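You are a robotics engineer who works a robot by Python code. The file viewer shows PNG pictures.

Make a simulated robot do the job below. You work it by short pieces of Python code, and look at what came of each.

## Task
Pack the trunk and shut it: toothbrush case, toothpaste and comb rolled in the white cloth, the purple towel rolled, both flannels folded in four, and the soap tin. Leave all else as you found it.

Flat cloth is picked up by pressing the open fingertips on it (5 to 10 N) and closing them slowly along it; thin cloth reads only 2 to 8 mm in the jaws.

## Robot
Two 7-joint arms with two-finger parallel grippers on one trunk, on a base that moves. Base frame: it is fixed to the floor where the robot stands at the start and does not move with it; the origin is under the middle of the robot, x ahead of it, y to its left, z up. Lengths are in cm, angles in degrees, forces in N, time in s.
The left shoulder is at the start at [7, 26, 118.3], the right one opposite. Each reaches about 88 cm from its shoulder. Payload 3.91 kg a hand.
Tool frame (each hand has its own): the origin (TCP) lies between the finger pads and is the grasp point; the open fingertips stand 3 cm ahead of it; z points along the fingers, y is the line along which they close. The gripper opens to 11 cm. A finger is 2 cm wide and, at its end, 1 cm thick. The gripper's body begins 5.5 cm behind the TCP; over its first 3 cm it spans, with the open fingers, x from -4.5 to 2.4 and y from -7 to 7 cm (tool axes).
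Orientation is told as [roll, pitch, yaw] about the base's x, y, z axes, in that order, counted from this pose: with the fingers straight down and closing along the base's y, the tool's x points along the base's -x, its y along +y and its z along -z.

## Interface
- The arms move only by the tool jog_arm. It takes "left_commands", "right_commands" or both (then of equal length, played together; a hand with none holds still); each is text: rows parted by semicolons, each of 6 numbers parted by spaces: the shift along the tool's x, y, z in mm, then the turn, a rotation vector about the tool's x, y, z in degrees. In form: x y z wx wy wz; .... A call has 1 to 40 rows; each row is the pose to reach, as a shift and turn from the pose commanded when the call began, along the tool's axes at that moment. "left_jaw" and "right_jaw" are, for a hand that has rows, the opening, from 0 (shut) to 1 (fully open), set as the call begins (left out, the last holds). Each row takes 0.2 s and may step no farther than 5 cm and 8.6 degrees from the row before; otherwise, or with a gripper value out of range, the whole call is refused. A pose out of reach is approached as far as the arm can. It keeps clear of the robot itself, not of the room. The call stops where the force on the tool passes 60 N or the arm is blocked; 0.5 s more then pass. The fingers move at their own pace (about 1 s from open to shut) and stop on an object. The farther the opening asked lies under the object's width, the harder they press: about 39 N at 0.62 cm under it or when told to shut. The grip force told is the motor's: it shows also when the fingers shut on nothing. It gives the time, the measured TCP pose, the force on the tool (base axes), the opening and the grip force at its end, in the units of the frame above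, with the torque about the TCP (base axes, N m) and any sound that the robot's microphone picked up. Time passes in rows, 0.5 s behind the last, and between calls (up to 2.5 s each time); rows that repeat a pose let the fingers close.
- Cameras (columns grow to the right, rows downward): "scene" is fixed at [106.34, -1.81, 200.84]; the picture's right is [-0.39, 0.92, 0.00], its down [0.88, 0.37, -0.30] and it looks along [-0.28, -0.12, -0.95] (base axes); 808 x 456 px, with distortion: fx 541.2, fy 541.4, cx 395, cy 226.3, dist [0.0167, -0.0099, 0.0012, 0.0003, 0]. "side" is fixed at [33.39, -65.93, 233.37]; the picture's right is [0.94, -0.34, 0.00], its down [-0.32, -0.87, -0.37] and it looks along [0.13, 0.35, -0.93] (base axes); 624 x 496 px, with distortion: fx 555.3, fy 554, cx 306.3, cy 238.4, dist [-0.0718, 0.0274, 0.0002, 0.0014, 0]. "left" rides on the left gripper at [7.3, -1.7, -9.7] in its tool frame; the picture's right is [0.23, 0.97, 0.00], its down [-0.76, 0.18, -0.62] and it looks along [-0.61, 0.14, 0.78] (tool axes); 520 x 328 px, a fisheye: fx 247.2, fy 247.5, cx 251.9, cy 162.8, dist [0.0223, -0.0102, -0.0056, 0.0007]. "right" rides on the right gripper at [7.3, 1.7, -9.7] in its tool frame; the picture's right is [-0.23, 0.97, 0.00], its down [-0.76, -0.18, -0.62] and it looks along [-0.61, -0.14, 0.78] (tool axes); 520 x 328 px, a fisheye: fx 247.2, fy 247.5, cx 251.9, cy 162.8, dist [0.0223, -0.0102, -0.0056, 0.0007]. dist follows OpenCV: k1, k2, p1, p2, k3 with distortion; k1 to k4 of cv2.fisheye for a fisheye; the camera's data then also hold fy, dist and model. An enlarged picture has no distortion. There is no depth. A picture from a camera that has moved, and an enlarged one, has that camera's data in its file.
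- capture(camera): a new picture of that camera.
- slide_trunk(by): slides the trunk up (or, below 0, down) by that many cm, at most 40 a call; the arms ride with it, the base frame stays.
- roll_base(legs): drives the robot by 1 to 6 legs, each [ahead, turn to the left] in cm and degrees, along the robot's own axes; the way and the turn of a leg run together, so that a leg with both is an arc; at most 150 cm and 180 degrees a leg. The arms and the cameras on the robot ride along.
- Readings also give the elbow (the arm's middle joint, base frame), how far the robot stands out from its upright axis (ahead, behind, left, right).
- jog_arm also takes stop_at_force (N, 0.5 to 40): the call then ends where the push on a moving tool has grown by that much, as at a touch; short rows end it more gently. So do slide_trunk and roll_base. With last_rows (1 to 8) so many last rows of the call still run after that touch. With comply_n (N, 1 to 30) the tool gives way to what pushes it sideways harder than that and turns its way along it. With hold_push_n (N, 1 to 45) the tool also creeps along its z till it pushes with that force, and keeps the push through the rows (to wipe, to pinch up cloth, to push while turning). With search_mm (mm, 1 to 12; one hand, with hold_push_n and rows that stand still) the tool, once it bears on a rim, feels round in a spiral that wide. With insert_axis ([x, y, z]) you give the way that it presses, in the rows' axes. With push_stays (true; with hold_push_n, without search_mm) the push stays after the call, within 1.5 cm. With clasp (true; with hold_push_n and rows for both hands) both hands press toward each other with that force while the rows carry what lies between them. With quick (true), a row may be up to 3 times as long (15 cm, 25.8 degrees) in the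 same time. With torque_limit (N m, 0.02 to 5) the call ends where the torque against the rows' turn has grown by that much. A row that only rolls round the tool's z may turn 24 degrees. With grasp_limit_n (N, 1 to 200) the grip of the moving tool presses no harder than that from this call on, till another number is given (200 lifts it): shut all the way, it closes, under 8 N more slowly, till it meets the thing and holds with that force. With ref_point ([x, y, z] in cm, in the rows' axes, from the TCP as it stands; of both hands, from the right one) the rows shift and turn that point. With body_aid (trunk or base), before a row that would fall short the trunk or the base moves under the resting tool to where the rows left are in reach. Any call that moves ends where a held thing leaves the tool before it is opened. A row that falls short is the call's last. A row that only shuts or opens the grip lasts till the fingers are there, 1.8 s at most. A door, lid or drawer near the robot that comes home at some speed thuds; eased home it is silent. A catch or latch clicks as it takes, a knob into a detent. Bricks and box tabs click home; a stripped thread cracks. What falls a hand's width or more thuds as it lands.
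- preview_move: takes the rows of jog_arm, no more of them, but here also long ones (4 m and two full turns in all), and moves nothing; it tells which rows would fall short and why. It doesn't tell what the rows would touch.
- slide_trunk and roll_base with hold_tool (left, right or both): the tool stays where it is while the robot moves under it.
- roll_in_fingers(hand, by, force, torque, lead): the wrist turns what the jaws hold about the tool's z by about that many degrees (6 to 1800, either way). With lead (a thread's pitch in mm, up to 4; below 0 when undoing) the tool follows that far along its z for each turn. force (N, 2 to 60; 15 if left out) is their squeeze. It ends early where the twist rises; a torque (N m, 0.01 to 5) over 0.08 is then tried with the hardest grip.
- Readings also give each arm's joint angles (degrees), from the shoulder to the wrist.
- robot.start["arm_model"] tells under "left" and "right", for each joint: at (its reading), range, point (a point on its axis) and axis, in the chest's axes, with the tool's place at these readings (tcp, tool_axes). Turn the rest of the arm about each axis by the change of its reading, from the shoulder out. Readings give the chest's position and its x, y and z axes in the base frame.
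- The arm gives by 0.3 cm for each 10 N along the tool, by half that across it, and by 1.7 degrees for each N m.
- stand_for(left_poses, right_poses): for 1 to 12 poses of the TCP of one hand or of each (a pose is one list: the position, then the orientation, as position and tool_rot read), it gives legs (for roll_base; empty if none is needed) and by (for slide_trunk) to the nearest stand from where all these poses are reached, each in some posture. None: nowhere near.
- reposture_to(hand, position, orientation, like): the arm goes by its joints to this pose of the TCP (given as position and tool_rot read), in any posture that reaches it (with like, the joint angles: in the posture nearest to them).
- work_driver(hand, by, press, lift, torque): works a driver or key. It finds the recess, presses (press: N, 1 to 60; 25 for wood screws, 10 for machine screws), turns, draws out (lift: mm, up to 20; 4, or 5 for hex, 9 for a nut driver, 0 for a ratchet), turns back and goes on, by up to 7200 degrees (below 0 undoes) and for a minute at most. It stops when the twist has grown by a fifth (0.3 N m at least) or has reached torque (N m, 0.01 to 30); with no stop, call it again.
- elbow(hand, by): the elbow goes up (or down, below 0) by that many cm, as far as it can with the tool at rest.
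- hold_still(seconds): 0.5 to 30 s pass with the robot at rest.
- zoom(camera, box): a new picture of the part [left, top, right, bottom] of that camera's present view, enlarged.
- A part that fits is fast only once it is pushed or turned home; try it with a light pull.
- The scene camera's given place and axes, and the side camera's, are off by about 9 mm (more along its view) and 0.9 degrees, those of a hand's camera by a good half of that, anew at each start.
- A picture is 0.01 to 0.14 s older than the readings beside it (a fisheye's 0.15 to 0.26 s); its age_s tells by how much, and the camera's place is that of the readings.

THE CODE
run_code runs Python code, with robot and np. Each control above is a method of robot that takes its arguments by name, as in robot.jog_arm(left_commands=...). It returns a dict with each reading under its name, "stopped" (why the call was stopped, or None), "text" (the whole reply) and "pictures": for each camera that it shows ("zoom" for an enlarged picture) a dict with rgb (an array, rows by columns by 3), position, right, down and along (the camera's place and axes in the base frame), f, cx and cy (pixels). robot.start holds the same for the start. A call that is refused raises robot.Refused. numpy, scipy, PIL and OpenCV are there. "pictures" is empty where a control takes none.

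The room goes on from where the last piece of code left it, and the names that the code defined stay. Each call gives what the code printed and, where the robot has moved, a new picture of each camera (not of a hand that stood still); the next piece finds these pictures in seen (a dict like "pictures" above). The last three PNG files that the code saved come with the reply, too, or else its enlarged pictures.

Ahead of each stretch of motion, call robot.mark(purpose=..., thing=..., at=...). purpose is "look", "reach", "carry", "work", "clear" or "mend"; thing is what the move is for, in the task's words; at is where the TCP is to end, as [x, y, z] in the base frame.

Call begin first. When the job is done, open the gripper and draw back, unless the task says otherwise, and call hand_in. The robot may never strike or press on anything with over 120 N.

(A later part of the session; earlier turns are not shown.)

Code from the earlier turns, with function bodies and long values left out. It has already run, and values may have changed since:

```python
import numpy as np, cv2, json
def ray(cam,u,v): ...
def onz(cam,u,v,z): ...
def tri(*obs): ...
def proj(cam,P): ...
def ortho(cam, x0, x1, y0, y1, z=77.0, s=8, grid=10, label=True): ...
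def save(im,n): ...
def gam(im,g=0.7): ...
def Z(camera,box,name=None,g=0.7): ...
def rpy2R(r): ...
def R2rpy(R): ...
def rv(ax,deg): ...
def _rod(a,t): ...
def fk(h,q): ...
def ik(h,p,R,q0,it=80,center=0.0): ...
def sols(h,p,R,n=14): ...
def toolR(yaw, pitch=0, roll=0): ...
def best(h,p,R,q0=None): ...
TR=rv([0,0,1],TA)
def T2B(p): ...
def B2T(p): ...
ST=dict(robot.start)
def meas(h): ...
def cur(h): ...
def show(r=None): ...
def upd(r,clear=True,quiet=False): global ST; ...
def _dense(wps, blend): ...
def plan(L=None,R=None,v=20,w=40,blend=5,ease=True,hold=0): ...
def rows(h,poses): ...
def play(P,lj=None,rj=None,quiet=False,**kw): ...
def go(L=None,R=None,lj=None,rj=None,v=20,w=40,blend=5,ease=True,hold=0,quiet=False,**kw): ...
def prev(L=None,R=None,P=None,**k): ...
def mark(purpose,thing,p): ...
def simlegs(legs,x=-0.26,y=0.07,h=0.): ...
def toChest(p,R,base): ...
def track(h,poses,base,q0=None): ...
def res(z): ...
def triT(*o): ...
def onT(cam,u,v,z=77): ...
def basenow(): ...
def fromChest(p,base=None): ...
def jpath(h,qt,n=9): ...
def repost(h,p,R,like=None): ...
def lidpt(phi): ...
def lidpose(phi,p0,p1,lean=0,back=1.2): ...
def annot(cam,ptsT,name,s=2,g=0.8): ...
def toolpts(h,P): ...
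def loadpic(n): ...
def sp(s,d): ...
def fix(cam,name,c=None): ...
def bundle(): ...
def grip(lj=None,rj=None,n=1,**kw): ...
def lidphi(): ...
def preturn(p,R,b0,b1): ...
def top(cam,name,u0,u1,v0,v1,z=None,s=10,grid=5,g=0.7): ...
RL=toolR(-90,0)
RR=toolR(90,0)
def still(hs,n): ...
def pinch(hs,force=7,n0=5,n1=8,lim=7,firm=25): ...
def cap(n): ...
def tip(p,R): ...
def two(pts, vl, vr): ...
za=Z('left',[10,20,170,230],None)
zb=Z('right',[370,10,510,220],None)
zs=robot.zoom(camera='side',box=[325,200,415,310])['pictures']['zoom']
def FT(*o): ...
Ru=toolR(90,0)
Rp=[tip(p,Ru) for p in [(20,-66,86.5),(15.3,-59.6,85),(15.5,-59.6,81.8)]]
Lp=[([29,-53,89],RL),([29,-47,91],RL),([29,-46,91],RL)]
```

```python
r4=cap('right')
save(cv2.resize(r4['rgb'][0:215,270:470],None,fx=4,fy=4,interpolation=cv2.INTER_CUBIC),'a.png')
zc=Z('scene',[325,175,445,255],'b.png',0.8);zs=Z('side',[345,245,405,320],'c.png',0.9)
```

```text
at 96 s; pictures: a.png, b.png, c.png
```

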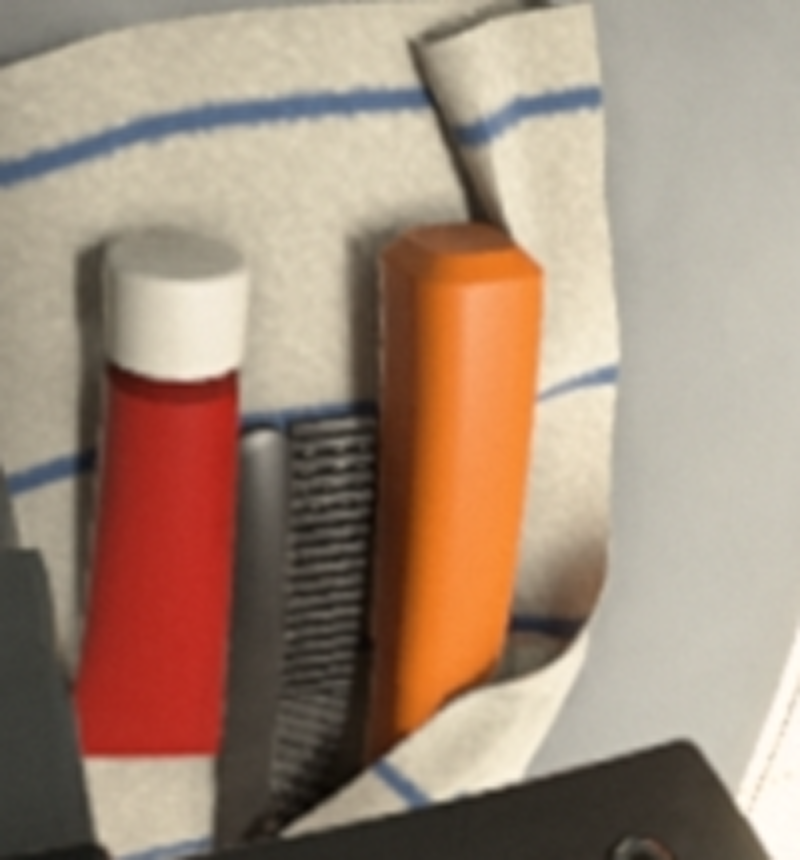

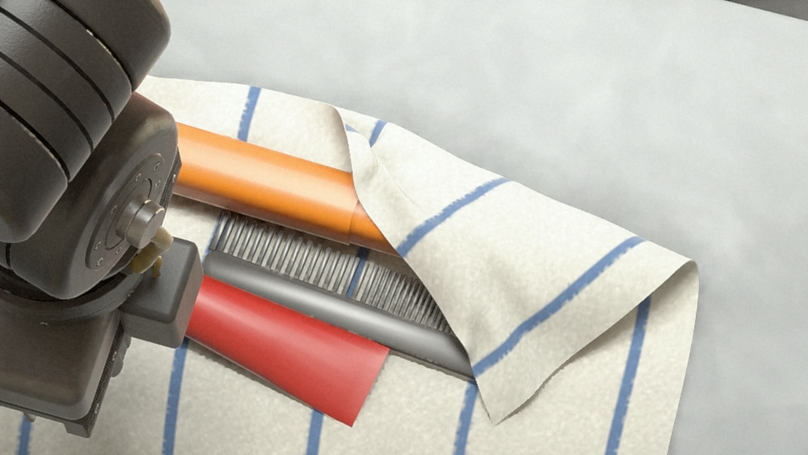

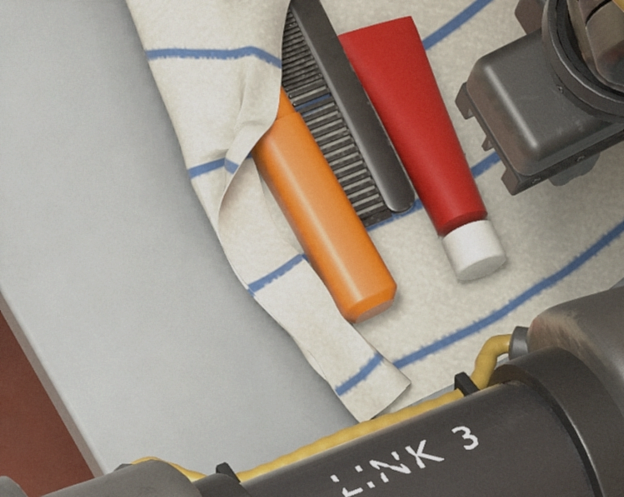

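```python
def R4(x,y): return (r4,'right',(x+.5)/4-.5+270,(y+.5)/4-.5)
print('s4 end',FT((zc,'scene',255,87),(zs,'side',250,291),R4(617,373)))
print('s5 end',FT((zs,'side',337,391),R4(602,97)))
print('corner',FT((zs,'side',360,421),R4(590,5)))
print('fold corner',FT((zs,'side',411,383),R4(421,45)))
print('s3 end',FT((zc,'scene',345,127),(zs,'side',237,167),R4(578,628)))
print('s2 end',FT((zc,'scene',398,253),(zs,'side',282,62),R4(378,765)))
print('tube tail',FT((zc,'scene',352,426),(zs,'side',411,17),R4(78,752)),FT((zc,'scene',389,350),(zs,'side',339,36),R4(218,752)))
print('cap end',FT((zs,'side',480,264),R4(176,252)))
print('case end',FT((zs,'side',376,310),R4(462,238)))
print('comb end',FT((zs,'side',412,207),R4(243,428),(zc,'scene',204,270)),FT((zs,'side',362,228),R4(378,420),(zc,'scene',218,212)))
print('left corner',onT(fix(zc,'scene'),493,425,80.3),'s1 end',onT(fix(zc,'scene'),474,375,80.8),'rear fold left',onT(fix(zc,'scene'),697,262,81))
```

```text
s4 end (array([  9.07, -76.25,  80.49]), [0.13, 0.06, 0.09])
s5 end (array([ 10.  , -82.07,  81.14]), [0.04, 0.04])
corner (array([ 10.2 , -83.73,  81.23]), [0.09, 0.09])
fold corner (array([ 13.25, -83.04,  80.26]), [0.02, 0.02])
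s3 end (array([ 10.73, -71.69,  82.86]), [0.07, 0.06, 0.06])
s2 end (array([ 15.06, -68.15,  82.16]), [0.06, 0.06, 0.02])
tube tail (array([ 21.95, -68.17,  79.76]), [0.07, 0.04, 0.09]) (array([ 18.53, -67.59,  80.12]), [0.06, 0.02, 0.06])
cap end (array([ 18.4 , -80.01,  81.  ]), [0.13, 0.13])
case end (array([ 13.24, -79.73,  81.35]), [0.03, 0.03])
comb end (array([ 17.36, -76.01,  79.92]), [0.07, 0.06, 0.06]) (array([ 14.82, -76.04,  80.55]), [0.03, 0.12, 0.14])
left corner [ 20.51 -62.6   80.3 ] s1 end [ 18.83 -63.89  80.8 ] rear fold left [ 11.68 -56.4   81.  ]
at 96 s; pictures: none, as the robot has not moved
```

```python
Rt=toolR(90-8.7,0)
mark('mend','toothpaste',[19.15,-75.1,83.8])
go(R=[([19.6,-75.4,88.2],Rt),([19.15,-75.1,87.5],Rt)],rj=3.9,v=6,hold=2,quiet=True)
go(R=[([19.15,-75.1,83.8],Rt)],v=6,quiet=True)
grip(rj=0,grasp_limit_n=7,quiet=True);print(ST['right_grip_width'],ST['right_finger_force'],ST['right_force'])
Rt2=toolR(90-2,0)
mark('mend','toothpaste',[17.2,-72.6,84.3])
r=go(R=[([19.0,-74.8,85.6],Rt),([17.2,-72.6,85.6],Rt2),([17.2,-72.6,84.3],Rt2)],v=5,blend=1)
```

```text
2.62 6.1 [0.1, -0.6, 0.7]
t 102.0 stopped None | base [-30.07 -66.11] 7.4 chest z 130.32
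  l [ 29.01 -45.93  90.73] z [ 0.  0. -1.] x [-0.  1.  0.] F [-0.14 -0.28 -0.1 ] w 3.17 g 0.0 q [  88   18 -118   74  -62    6   58] el [ 14. -31. 128.]
  r [ 17.16 -72.67  83.97] z [-0. -0. -1.] x [-0.04 -1.    0.  ] F [-0.04 -0.3   0.1 ] w 2.6 g 5.4 q [  80    5 -118   87  -61   -8   84] el [ 14. -93. 122.]
  >> right joints allow a turn about the tool's z of: [100.0, -270.0]
at 102 s; pictures: scene, right, side
```

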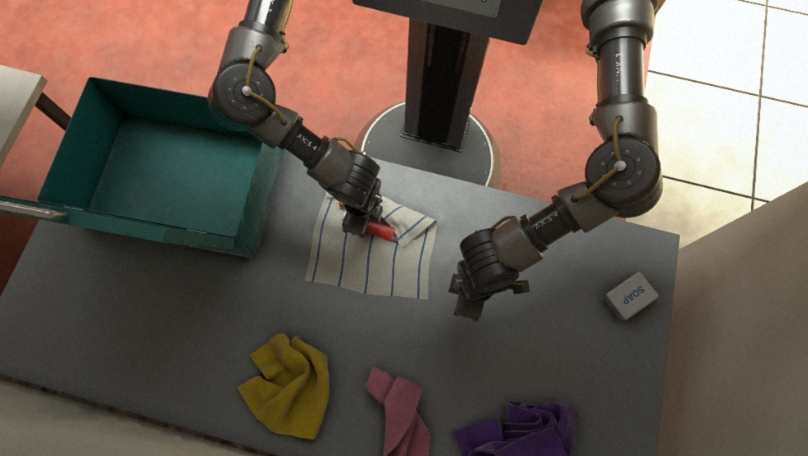

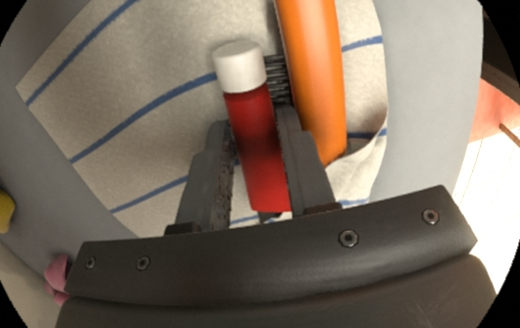

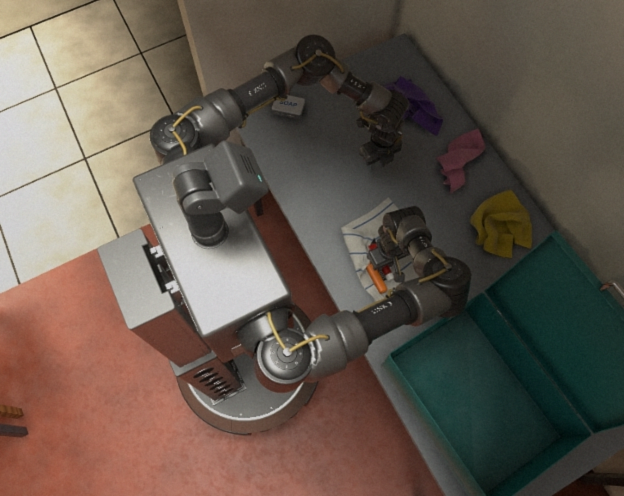

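```python
def cur(h):
    p,R=meas(h);F=np.array(ST[h+'_force'])
    if np.linalg.norm(F)>2:
        Ft=R.T@F;p=p-R@(Ft*np.array([0.015,0.015,0.03]))
    return B2T(p),TR.T@R
mark('clear','toothpaste',[14,-86,98])
grip(rj=3.15,quiet=True)
Rw=toolR(-155,0)
mark('mend','white cloth edge',[9.9,-71.6,84.2])
r=go(R=[([17.15,-72.7,90],Rt2),([16,-82,100],RR),([13,-88,104],RR),([13,-88,104],RR)],L=[([27,-47,91],RL),([18,-55,92],toolR(-115,0)),([11,-68,90],toolR(-150,0)),([9.9,-71.6,88],Rw)],v=16,blend=4)
grip(lj=2.2,quiet=True)
l5=cap('left')
annot(fix(l5,'left'),[[9.07,-76.25,80.49],[10.73,-71.69,82.86],[15.06,-68.15,82.16],[10.2,-83.73,81.23]],'a.png',s=2)
```

```text
t 105.9 stopped None | base [-30.07 -66.11] 7.4 chest z 130.32
  l [  9.84 -71.57  88.09] z [-0. -0. -1.] x [ 0.91  0.42 -0.  ] F [-0.21 -0.07 -0.1 ] w 3.17 g 0.0 q [  86  -13 -119   90  -62   -4   38] el [ 13. -51. 126.]
  r [ 12.99 -87.99 104.09] z [ 0. -0. -1.] x [-0. -1.  0.] F [ 0.44 -0.46  0.3 ] w 3.12 g 0.1 q [ 105   32 -112  126  -72    3   91] el [  10. -110.  138.]
  >> left joints allow a turn about the tool's z of: [220.0, -140.0] | right joints allow a turn about the tool's z of: [80.0, -260.0]
at 107 s; pictures: scene, right, left, side, a.png
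```

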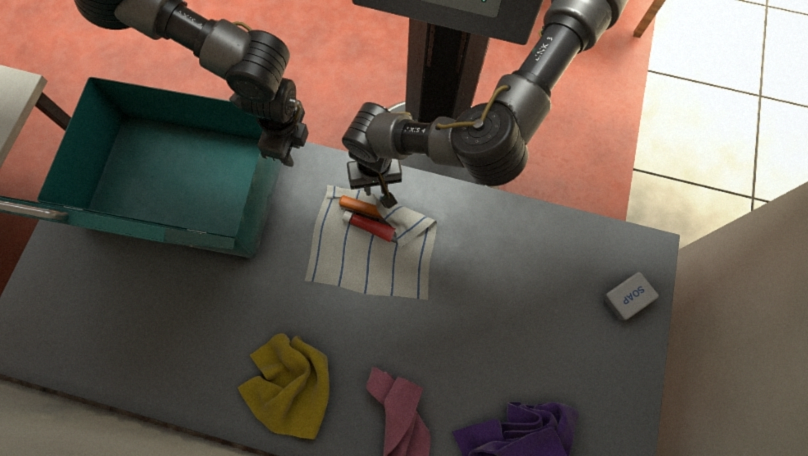

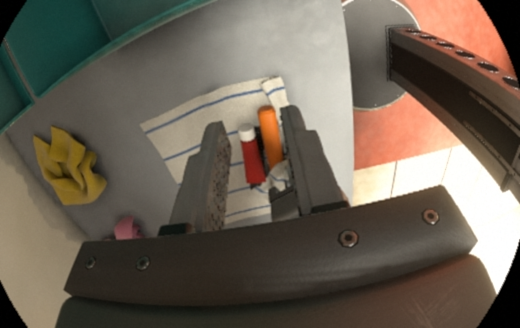

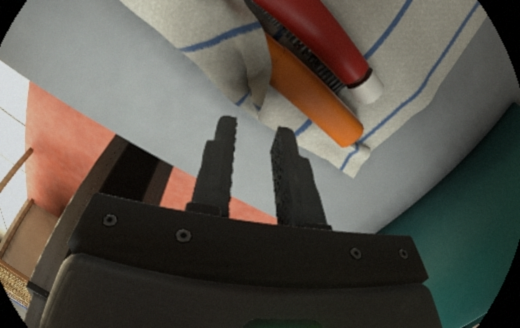

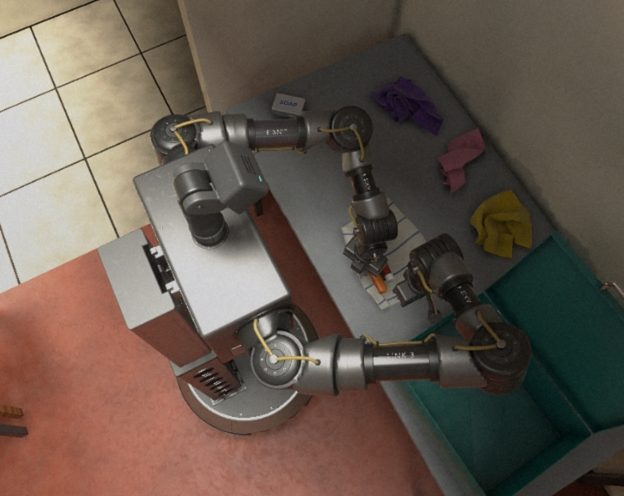

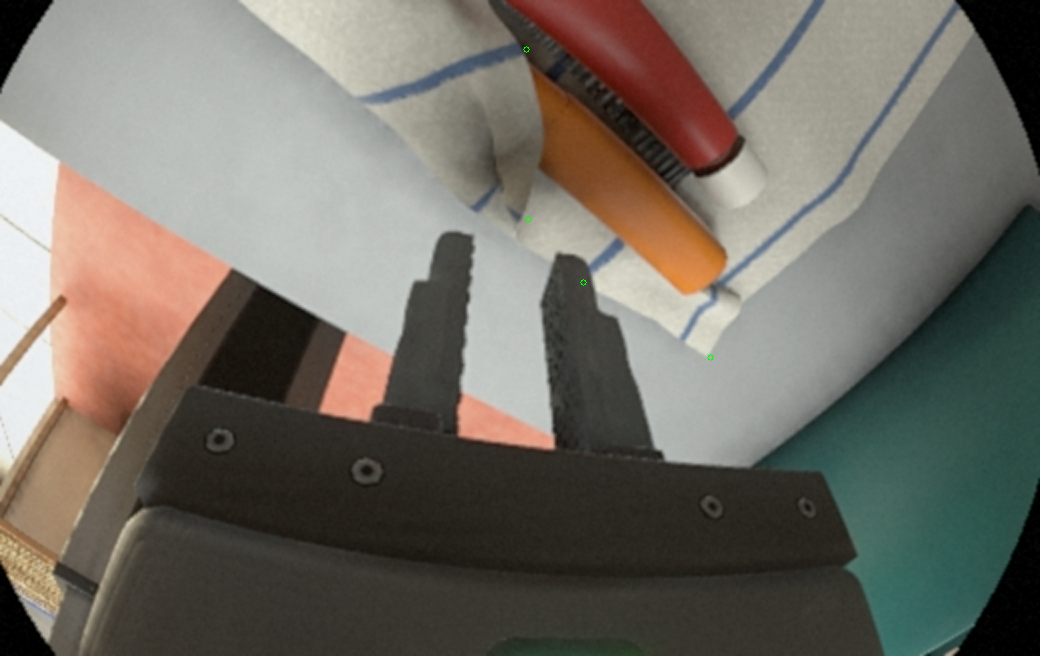

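```python
go(L=[([10.05,-71.4,84.15],Rw)],v=5,quiet=True)
grip(lj=0,grasp_limit_n=25,quiet=True);print(ST['left_grip_width'],ST['left_force'])
mark('mend','white cloth edge',[11,-71,89.5])
r=go(L=[tip([9.6,-71.2,84],toolR(-130,0)),tip([10.5,-70.8,86.3],toolR(-92,0))],v=6,w=35,blend=2)
Z('scene',[315,165,455,265],'a.png',0.8);
```

```text
0.17 [-0.4, -0.1, -0.2]
t 112.3 stopped None | base [-30.07 -66.11] 7.4 chest z 130.3
  l [ 10.47 -70.72  89.35] z [-0. -0. -1.] x [ 0.03  1.   -0.  ] F [-0.27  0.24 -0.1 ] w 0.17 g 25.7 q [  81   -9 -109   90  -72   -9   97] el [ 13. -49. 123.]
  r [ 13.   -87.99 104.07] z [ 0.  0. -1.] x [-0. -1.  0.] F [-0.03 -0.2   0.1 ] w 3.12 g 0.0 q [ 105   32 -112  126  -72    3   91] el [  10. -110.  138.]
  >> left joints allow a turn about the tool's z of: [280.0, -80.0]
at 112 s; pictures: scene, left, side, a.png
```

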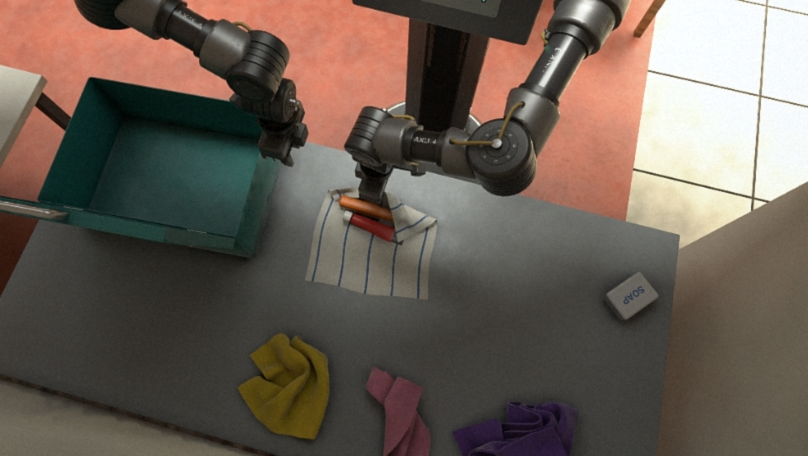

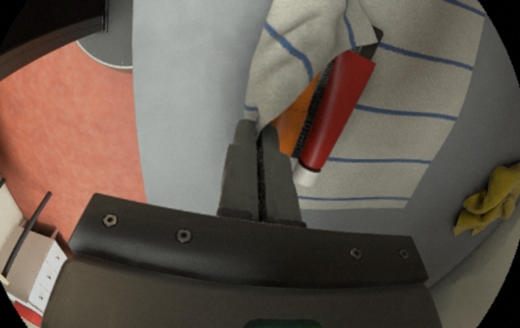

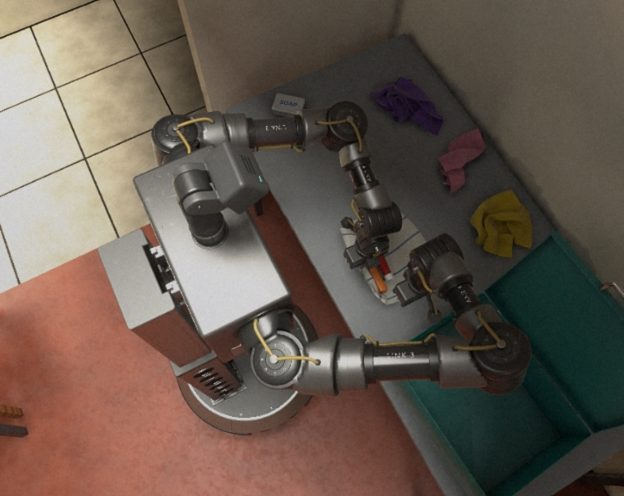

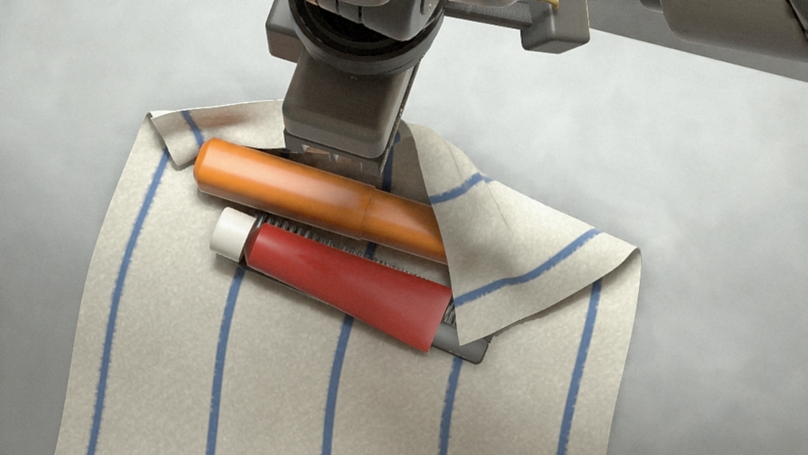

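```python
r5=cap('right');save(cv2.resize(r5['rgb'][55:235,200:330],None,fx=4,fy=4,interpolation=cv2.INTER_CUBIC),'a.png')
zs=Z('side',[345,245,405,320],'c.png',0.9)
```

```text
at 112 s; pictures: a.png, c.png
```

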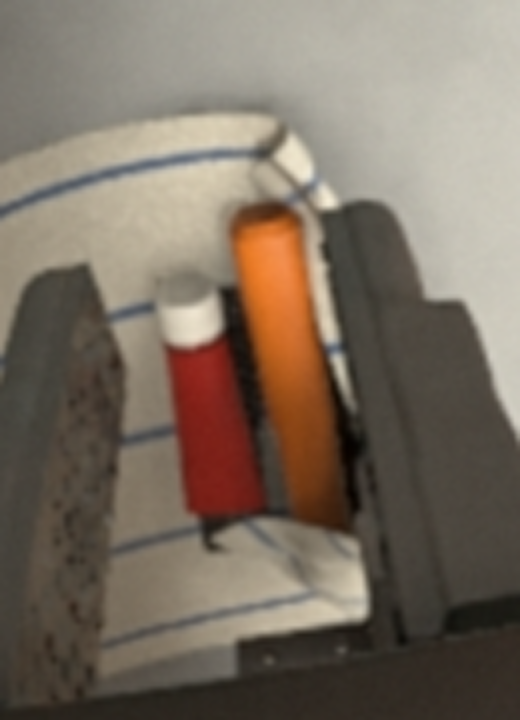

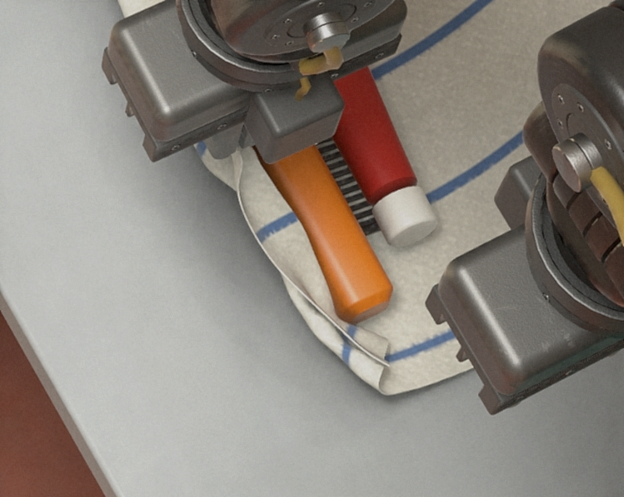

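```python
zc=robot.zoom(camera='scene',box=[315,165,455,265])['pictures']['zoom']
def R5(x,y): return (r5,'right',(x+.5)/4-.5+200,(y+.5)/4-.5+55)
print('s5 end',FT((zs,'side',351,338),R5(298,194),(zc,'scene',185,111)))
print('corner',FT((zs,'side',389,366),R5(262,155),(zc,'scene',149,115)))
print('s4 end',FT((zs,'side',260,236),R5(345,348)))
print('Zfold corner',FT((zs,'side',389,340),(zc,'scene',178,168)))
print('case end',FT((zs,'side',365,308),R5(266,216)),'cap',FT((zs,'side',411,230),R5(187,290)))
for nm,uv,z in (('caseR',(205,165),81.4),('caseL',(440,232),81.4),('cap',(222,232),81.5),('tailF',(430,351),80.7),('tailN',(451,289),80.7),('combFL',(480,363),80.5),('flapcorner',(461,345),80.8)): print(nm,onT(fix(zc,'scene'),*uv,z))
save(np.zeros((8,8,3),np.uint8),'a.png')
```

```text
s5 end (array([ 11.46, -80.76,  82.87]), [0.26, 0.37, 0.18])
corner (array([ 12.27, -82.51,  83.  ]), [0.23, 0.41, 0.21])
s4 end (array([ 10.78, -74.35,  82.2 ]), [0.63, 0.63])
Zfold corner (array([ 13.43, -80.84,  79.96]), [0.03, 0.03])
case end (array([ 13.13, -79.21,  80.46]), [0.03, 0.03]) cap (array([ 16.62, -77.13,  80.94]), [0.07, 0.07])
caseR [ 13.34 -79.22  81.4 ]
caseL [ 13.45 -66.51  81.4 ]
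cap [ 16.61 -77.25  81.5 ]
tailF [ 19.51 -65.28  80.7 ]
tailN [ 16.03 -65.17  80.7 ]
combFL [ 19.36 -62.67  80.5 ]
flapcorner [ 18.79 -63.85  80.8 ]
at 112 s; pictures: a.png
```

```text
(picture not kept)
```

```python
mark('mend','white cloth corner',[11.9,-81.6,84.6])
lt=tip([10.5,-70.7,86.3],toolR(-90,0,-16))
go(L=[lt,lt],R=[([12.2,-83,94],RR),([11.9,-81.7,87.2],RR)],v=12,w=20,blend=4,quiet=True)
r=go(R=[([11.9,-81.7,84.6],RR)],v=5)
```

```text
t 116.2 stopped None | base [-30.07 -66.11] 7.4 chest z 130.19
  l [ 10.55 -69.92  89.16] z [-0.   -0.27 -0.96] x [ 0.01  0.96 -0.27] F [ 0.3  -0.04 -0.1 ] w 0.17 g 25.3 q [  77    4 -106  101  -60  -17   91] el [ 14. -40. 121.]
  r [ 11.92 -81.67  84.67] z [ 0.  0. -1.] x [ 0.01 -1.    0.  ] F [ 0.01 -0.71  0.3 ] w 3.12 g 0.1 q [  81   19 -120  106  -61  -17   85] el [  13. -102.  123.]
  >> right joints allow a turn about the tool's z of: [90.0, -260.0]
at 116 s; pictures: scene, right, left, side
```

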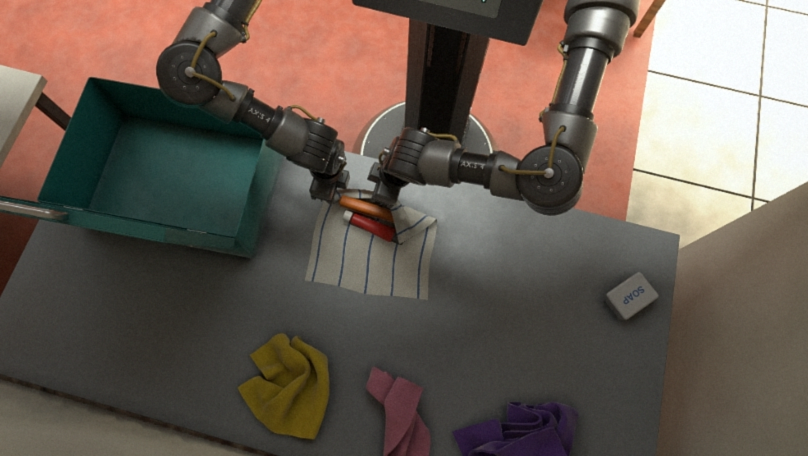

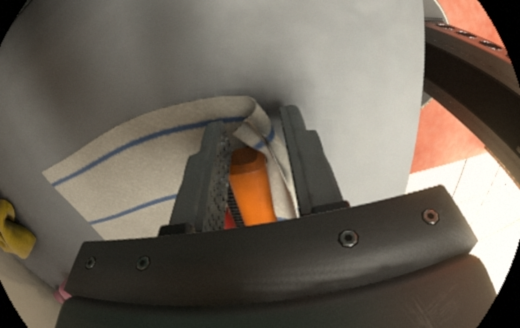

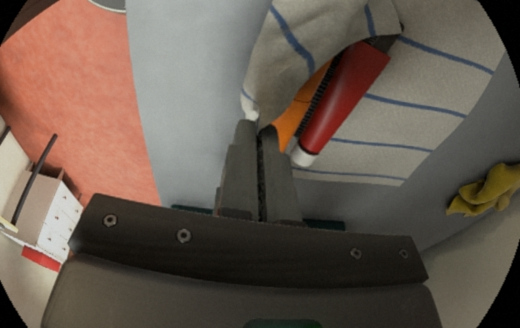

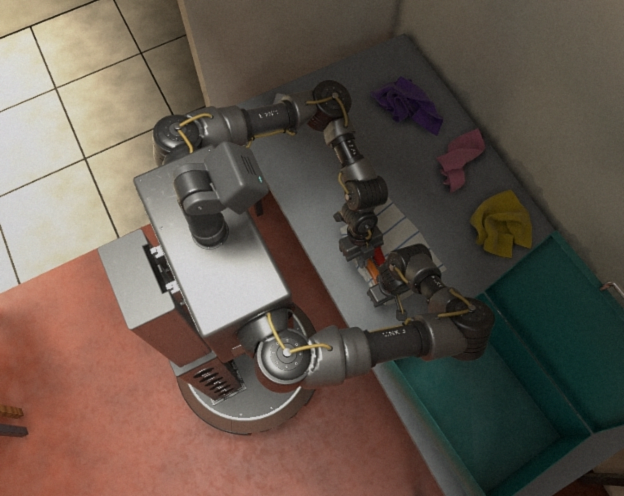

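```python
grip(rj=0,grasp_limit_n=25,quiet=True);print(ST['right_grip_width'])
def TL(u,v,z,a,ro=0): return tip([u,v,z],toolR(-90,a,ro))
def TRt(u,v,z,a,ro=0): return tip([u,v,z],toolR(90,a,ro))
Lp=[TL(11.5,-70.2,86.6,0,-16),TL(15,-69.8,85.9,-15,-16),TL(18.0,-69.6,83.5,-30,-16)]
Rp=[TRt(11.8,-82,86.6,0),TRt(15,-82,85.7,-15),TRt(18.2,-81.9,82.8,-30)]
P=plan(L=Lp,R=Rp,v=6,w=25,blend=2)
n=len(P['left']);rr=robot.preview_move(left_commands=rows('left',P['left']),right_commands=rows('right',P['right']));print(rr['text'])
if 'every row' in rr['text']:
    mark('mend','white cloth edge',Rp[-1][0]);play(P)
```

```text
0.23
every row is in reach
t 121.6 stopped None | base [-30.07 -66.11] 7.4 chest z 130.42
  l [ 19.45 -68.96  86.08] z [-0.5  -0.24 -0.83] x [ 0.    0.96 -0.28] F [ 0.48 -0.97  0.1 ] w 0.17 g 25.5 q [  76  -15 -126   34  -64   51   52] el [ 11. -53. 120.]
  r [ 19.7  -81.92  85.41] z [-0.5   0.   -0.87] x [-0. -1.  0.] F [-0.13  0.52  0.4 ] w 0.23 g 24.5 q [  80    2 -129   53  -71   39   51] el [ 14. -91. 122.]
  >> left joints allow a turn about the tool's z of: [260.0, -100.0] | right joints allow a turn about the tool's z of: [130.0, -240.0]
at 122 s; pictures: scene, right, left, side
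```

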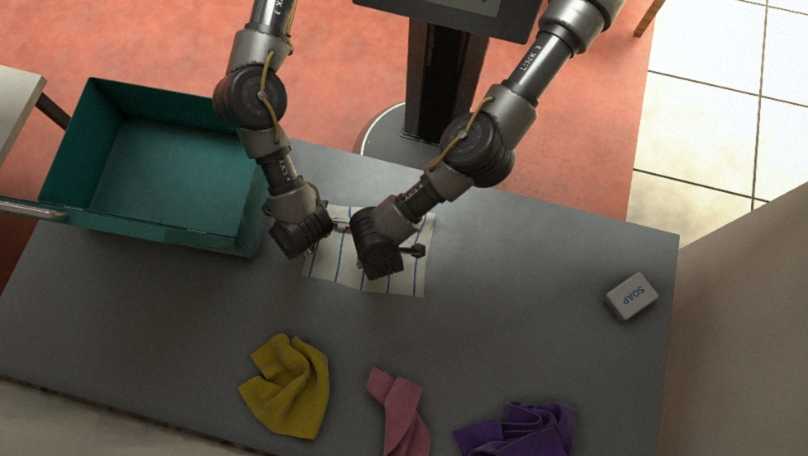

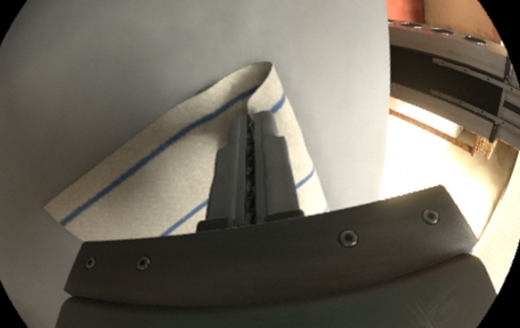

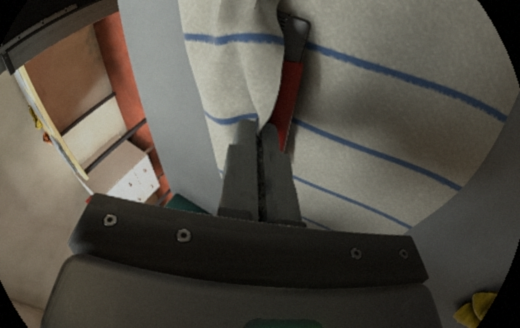

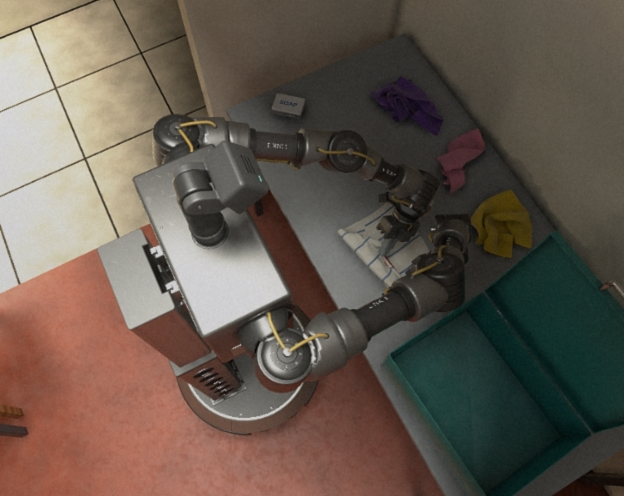

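```python
Z('side',[325,195,435,310],'b.png',0.9);
save(np.hstack([top(cap(n),n,4,36,-90,-50,z=81.5,s=13,g=0.9) for n in('side','left')]),'a.png')
```

```text
at 122 s; pictures: b.png, a.png
```

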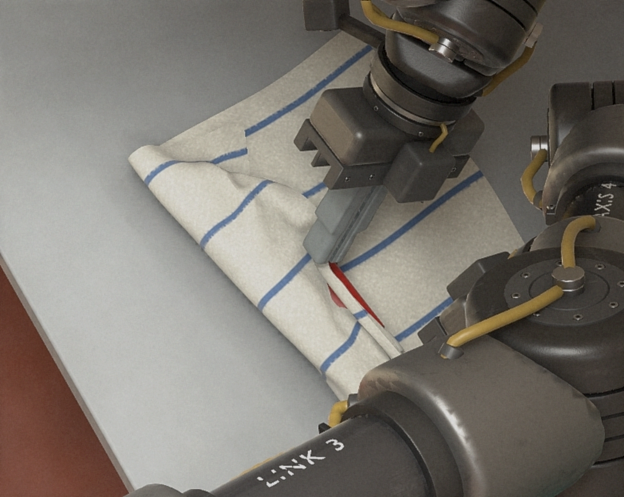

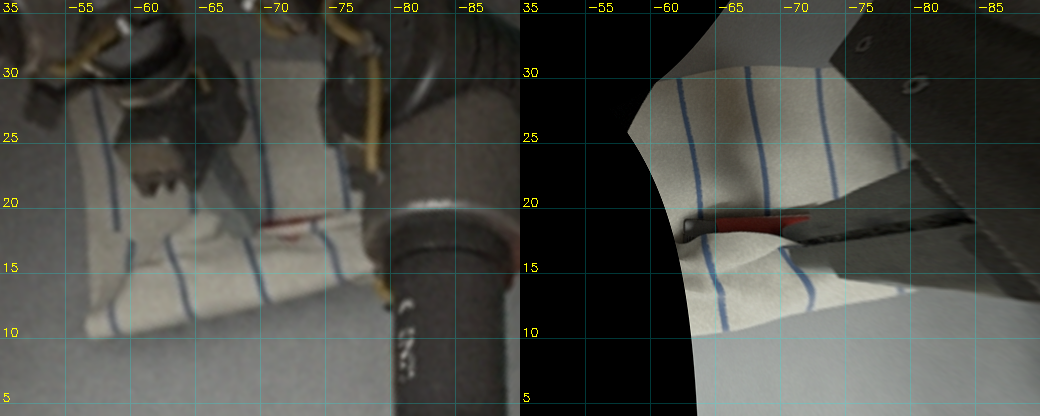

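```python
mark('clear','white cloth',[27,-60,92])
Lp=[TL(19.4,-69.6,83.6,-28,-16),TL(22,-68,86,-15,-10),tip([27,-60,89],toolR(-82,8))]
Rp=[TRt(19.8,-81.9,82.8,-28),TRt(22.5,-81.5,85.5,-15),tip([29.5,-79,89],toolR(98,8))]
r=go(L=Lp,R=Rp,lj=2.6,rj=2.6,v=6,w=30,blend=1.5)
save(np.hstack([top(cap(n),n,4,38,-90,-50,z=81.5,s=13,g=0.9) for n in('scene','side')]),'a.png')
```

```text
t 125.1 stopped None | base [-30.07 -66.11] 7.4 chest z 130.42
  l [ 26.61 -59.9   91.89] z [ 0.14 -0.   -0.99] x [-0.14  0.99 -0.02] F [0.32 0.16 0.  ] w 2.56 g 0.1 q [  85    6 -108   78  -69   -9   80] el [ 15. -39. 126.]
  r [ 29.03 -79.02  91.97] z [ 0.14  0.   -0.99] x [ 0.14 -0.99  0.02] F [ 0.16 -0.32 -0.1 ] w 2.62 g 0.1 q [  90   11 -119   80  -59   -2   62] el [ 15. -97. 129.]
  >> left joints allow a turn about the tool's z of: [270.0, -100.0] | right joints allow a turn about the tool's z of: [120.0, -250.0]
at 125 s; pictures: scene, right, left, side, a.png
```

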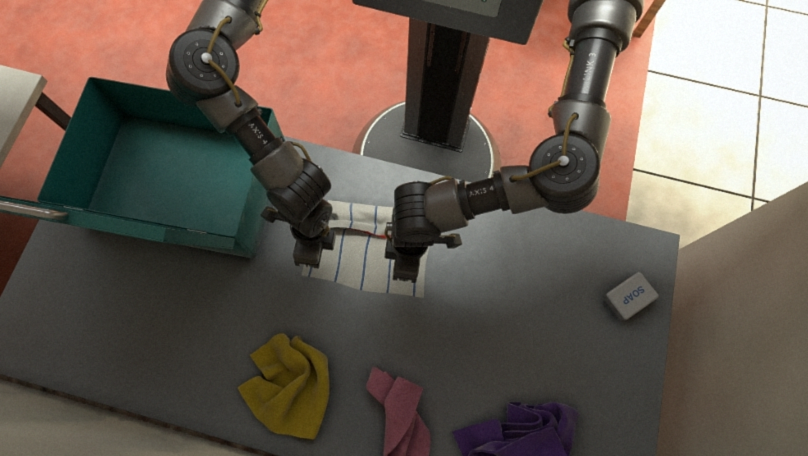

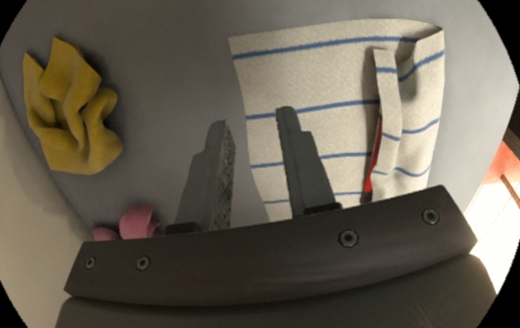

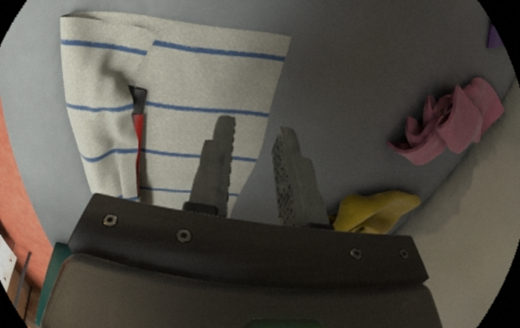

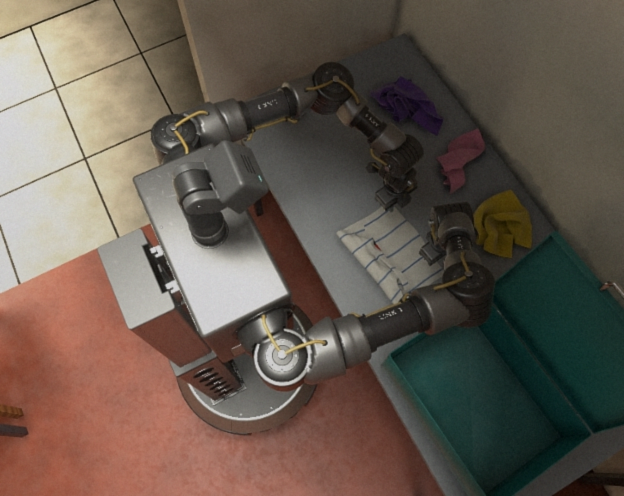

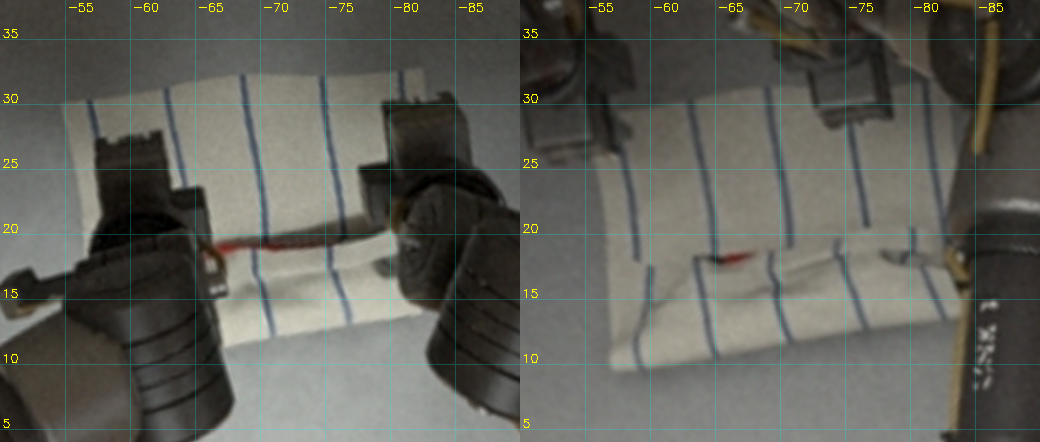

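```python
Rs=toolR(-82,0)
mark('work','white cloth roll',[14.1,-65.3,83.3])
go(L=[([18,-63,91],Rs),([15.1,-65.1,87.5],Rs)],lj=10.4,v=12,quiet=True)
go(L=[([15.1,-65.1,83.33],Rs)],v=6,quiet=True)
r=go(L=[([14.1,-65.25,83.33],Rs)],lj=5.9,grasp_limit_n=5,v=1,ease=False,hold=3)
```

```text
t 130.9 stopped None | base [-30.07 -66.11] 7.4 chest z 130.25
  l [ 14.13 -65.21  83.39] z [ 0. -0. -1.] x [-0.14  0.99 -0.  ] F [0.03 0.2  0.1 ] w 7.3 g 0.0 q [  76   -2 -114   85  -66  -12   94] el [ 13. -44. 120.]
  r [ 29.06 -79.02  91.95] z [ 0.14  0.   -0.99] x [ 0.14 -0.99  0.02] F [ 0.12 -0.62 -0.1 ] w 2.62 g 0.1 q [  91   11 -120   80  -58   -1   62] el [ 15. -97. 129.]
  >> left joints allow a turn about the tool's z of: [280.0, -80.0]
at 131 s; pictures: scene, left, side
```

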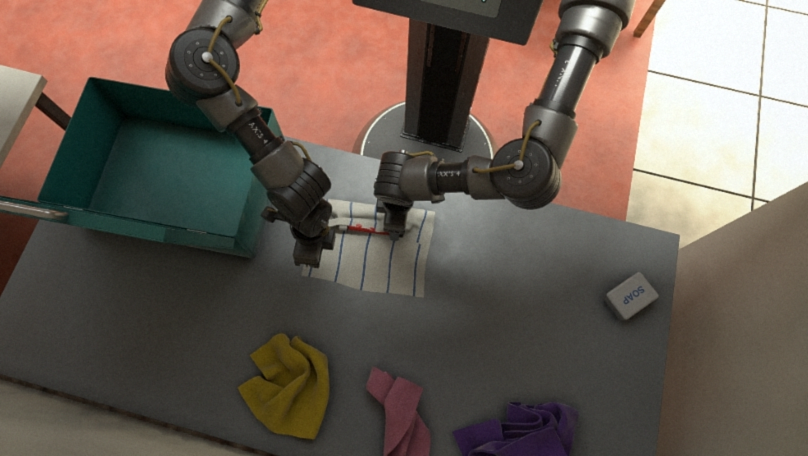

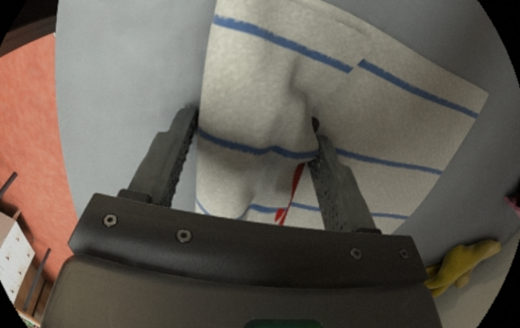

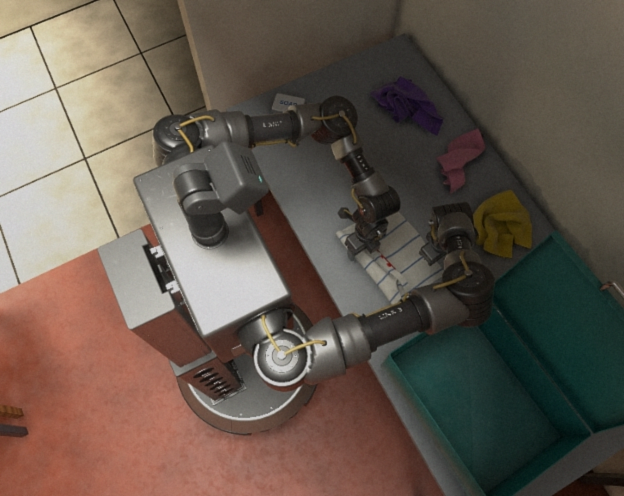

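```python
r=grip(lj=5.9,n=2)
```

```text
t 132.7 stopped None | base [-30.07 -66.11] 7.4 chest z 130.25
  l [ 14.14 -65.23  83.31] z [ 0. -0. -1.] x [-0.14  0.99 -0.  ] F [-0.06  0.31  0.5 ] w 5.87 g 0.1 q [  76   -2 -114   84  -66  -12   94] el [ 13. -44. 120.]
  r [ 29.06 -79.02  91.95] z [ 0.14  0.   -0.99] x [ 0.14 -0.99  0.02] F [ 0.22 -0.63 -0.1 ] w 2.62 g 0.1 q [  91   11 -120   80  -58   -1   62] el [ 15. -97. 129.]
  >> left joints allow a turn about the tool's z of: [280.0, -80.0]
at 133 s; pictures: scene, left, side
```

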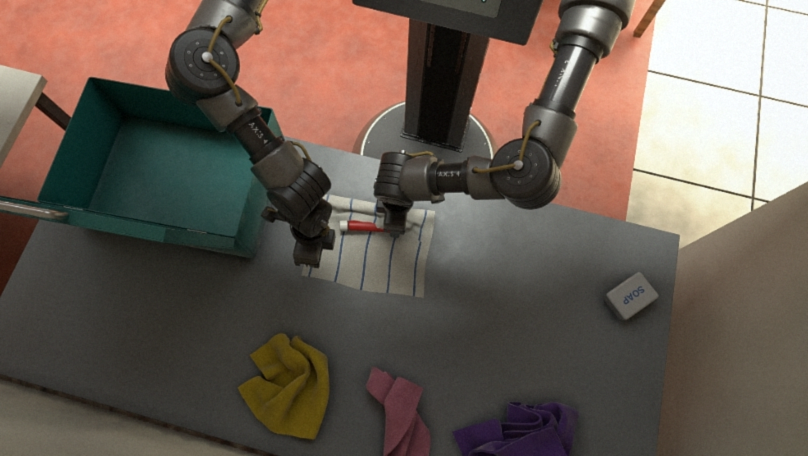

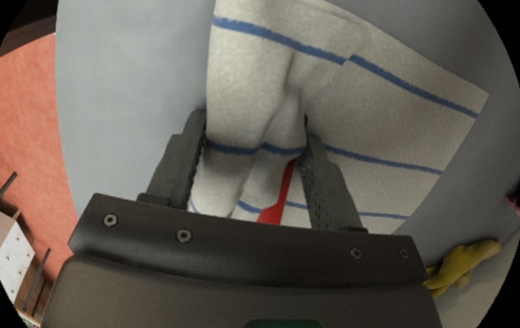

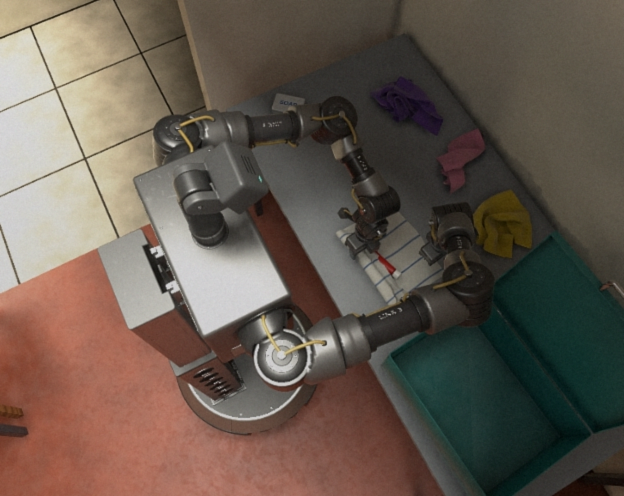

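```python
save(np.hstack([top(cap(n),n,4,36,-90,-50,z=81.5,s=12,g=0.9) for n in('scene','side','right')]),'a.png')
zs=Z('side',[335,225,425,315],'b.png',0.9);
```

```text
at 133 s; pictures: a.png, b.png
```

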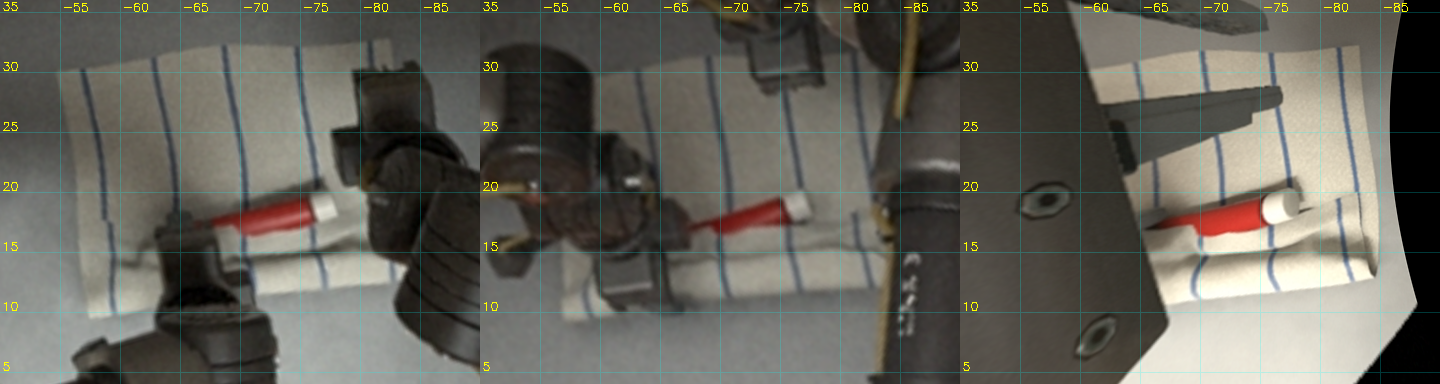

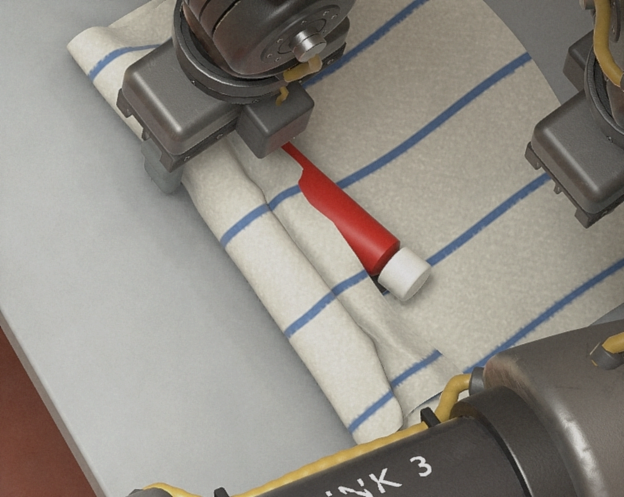

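```python
mark('clear','white cloth roll',[14,-54,92])
grip(lj=7.0,grasp_limit_n=15,quiet=True)
mark('mend','toothpaste',[18.8,-76.8,83.8])
Rcap=toolR(104,0)
r=go(L=[([14.1,-65.2,89],Rs),([14,-54,92],toolR(-150,0)),([14,-54,92],toolR(-170,0))],R=[([28,-78.8,92],toolR(99,6)),([19.5,-77,90],Rcap),([18.8,-76.8,87.5],Rcap)],rj=3.3,v=14,blend=3)
r6=cap('right');zs=Z('side',[335,225,425,315],'b.png',0.9)
save(np.hstack([top(r6,'right',8,26,-88,-62,z=z,s=22,g=0.9) for z in (80.6,81.4)]),'a.png')
```

```text
t 136.8 stopped None | base [-30.07 -66.11] 7.4 chest z 130.29
  l [ 14.   -53.97  91.94] z [-0.  0. -1.] x [ 0.99  0.17 -0.  ] F [-0.16  0.32 -0.1 ] w 6.97 g 0.1 q [  92   14 -120  109  -61   -7   13] el [ 14. -34. 130.]
  r [ 18.8  -76.85  87.45] z [ 0. -0. -1.] x [ 0.24 -0.97  0.  ] F [ 0.07 -0.21  0.  ] w 3.33 g 0.1 q [  86   10 -120   92  -60   -5   68] el [ 14. -96. 126.]
  >> left joints allow a turn about the tool's z of: [190.0, -160.0] | right joints allow a turn about the tool's z of: [110.0, -250.0]
at 137 s; pictures: scene, right, left, side, b.png, a.png
```

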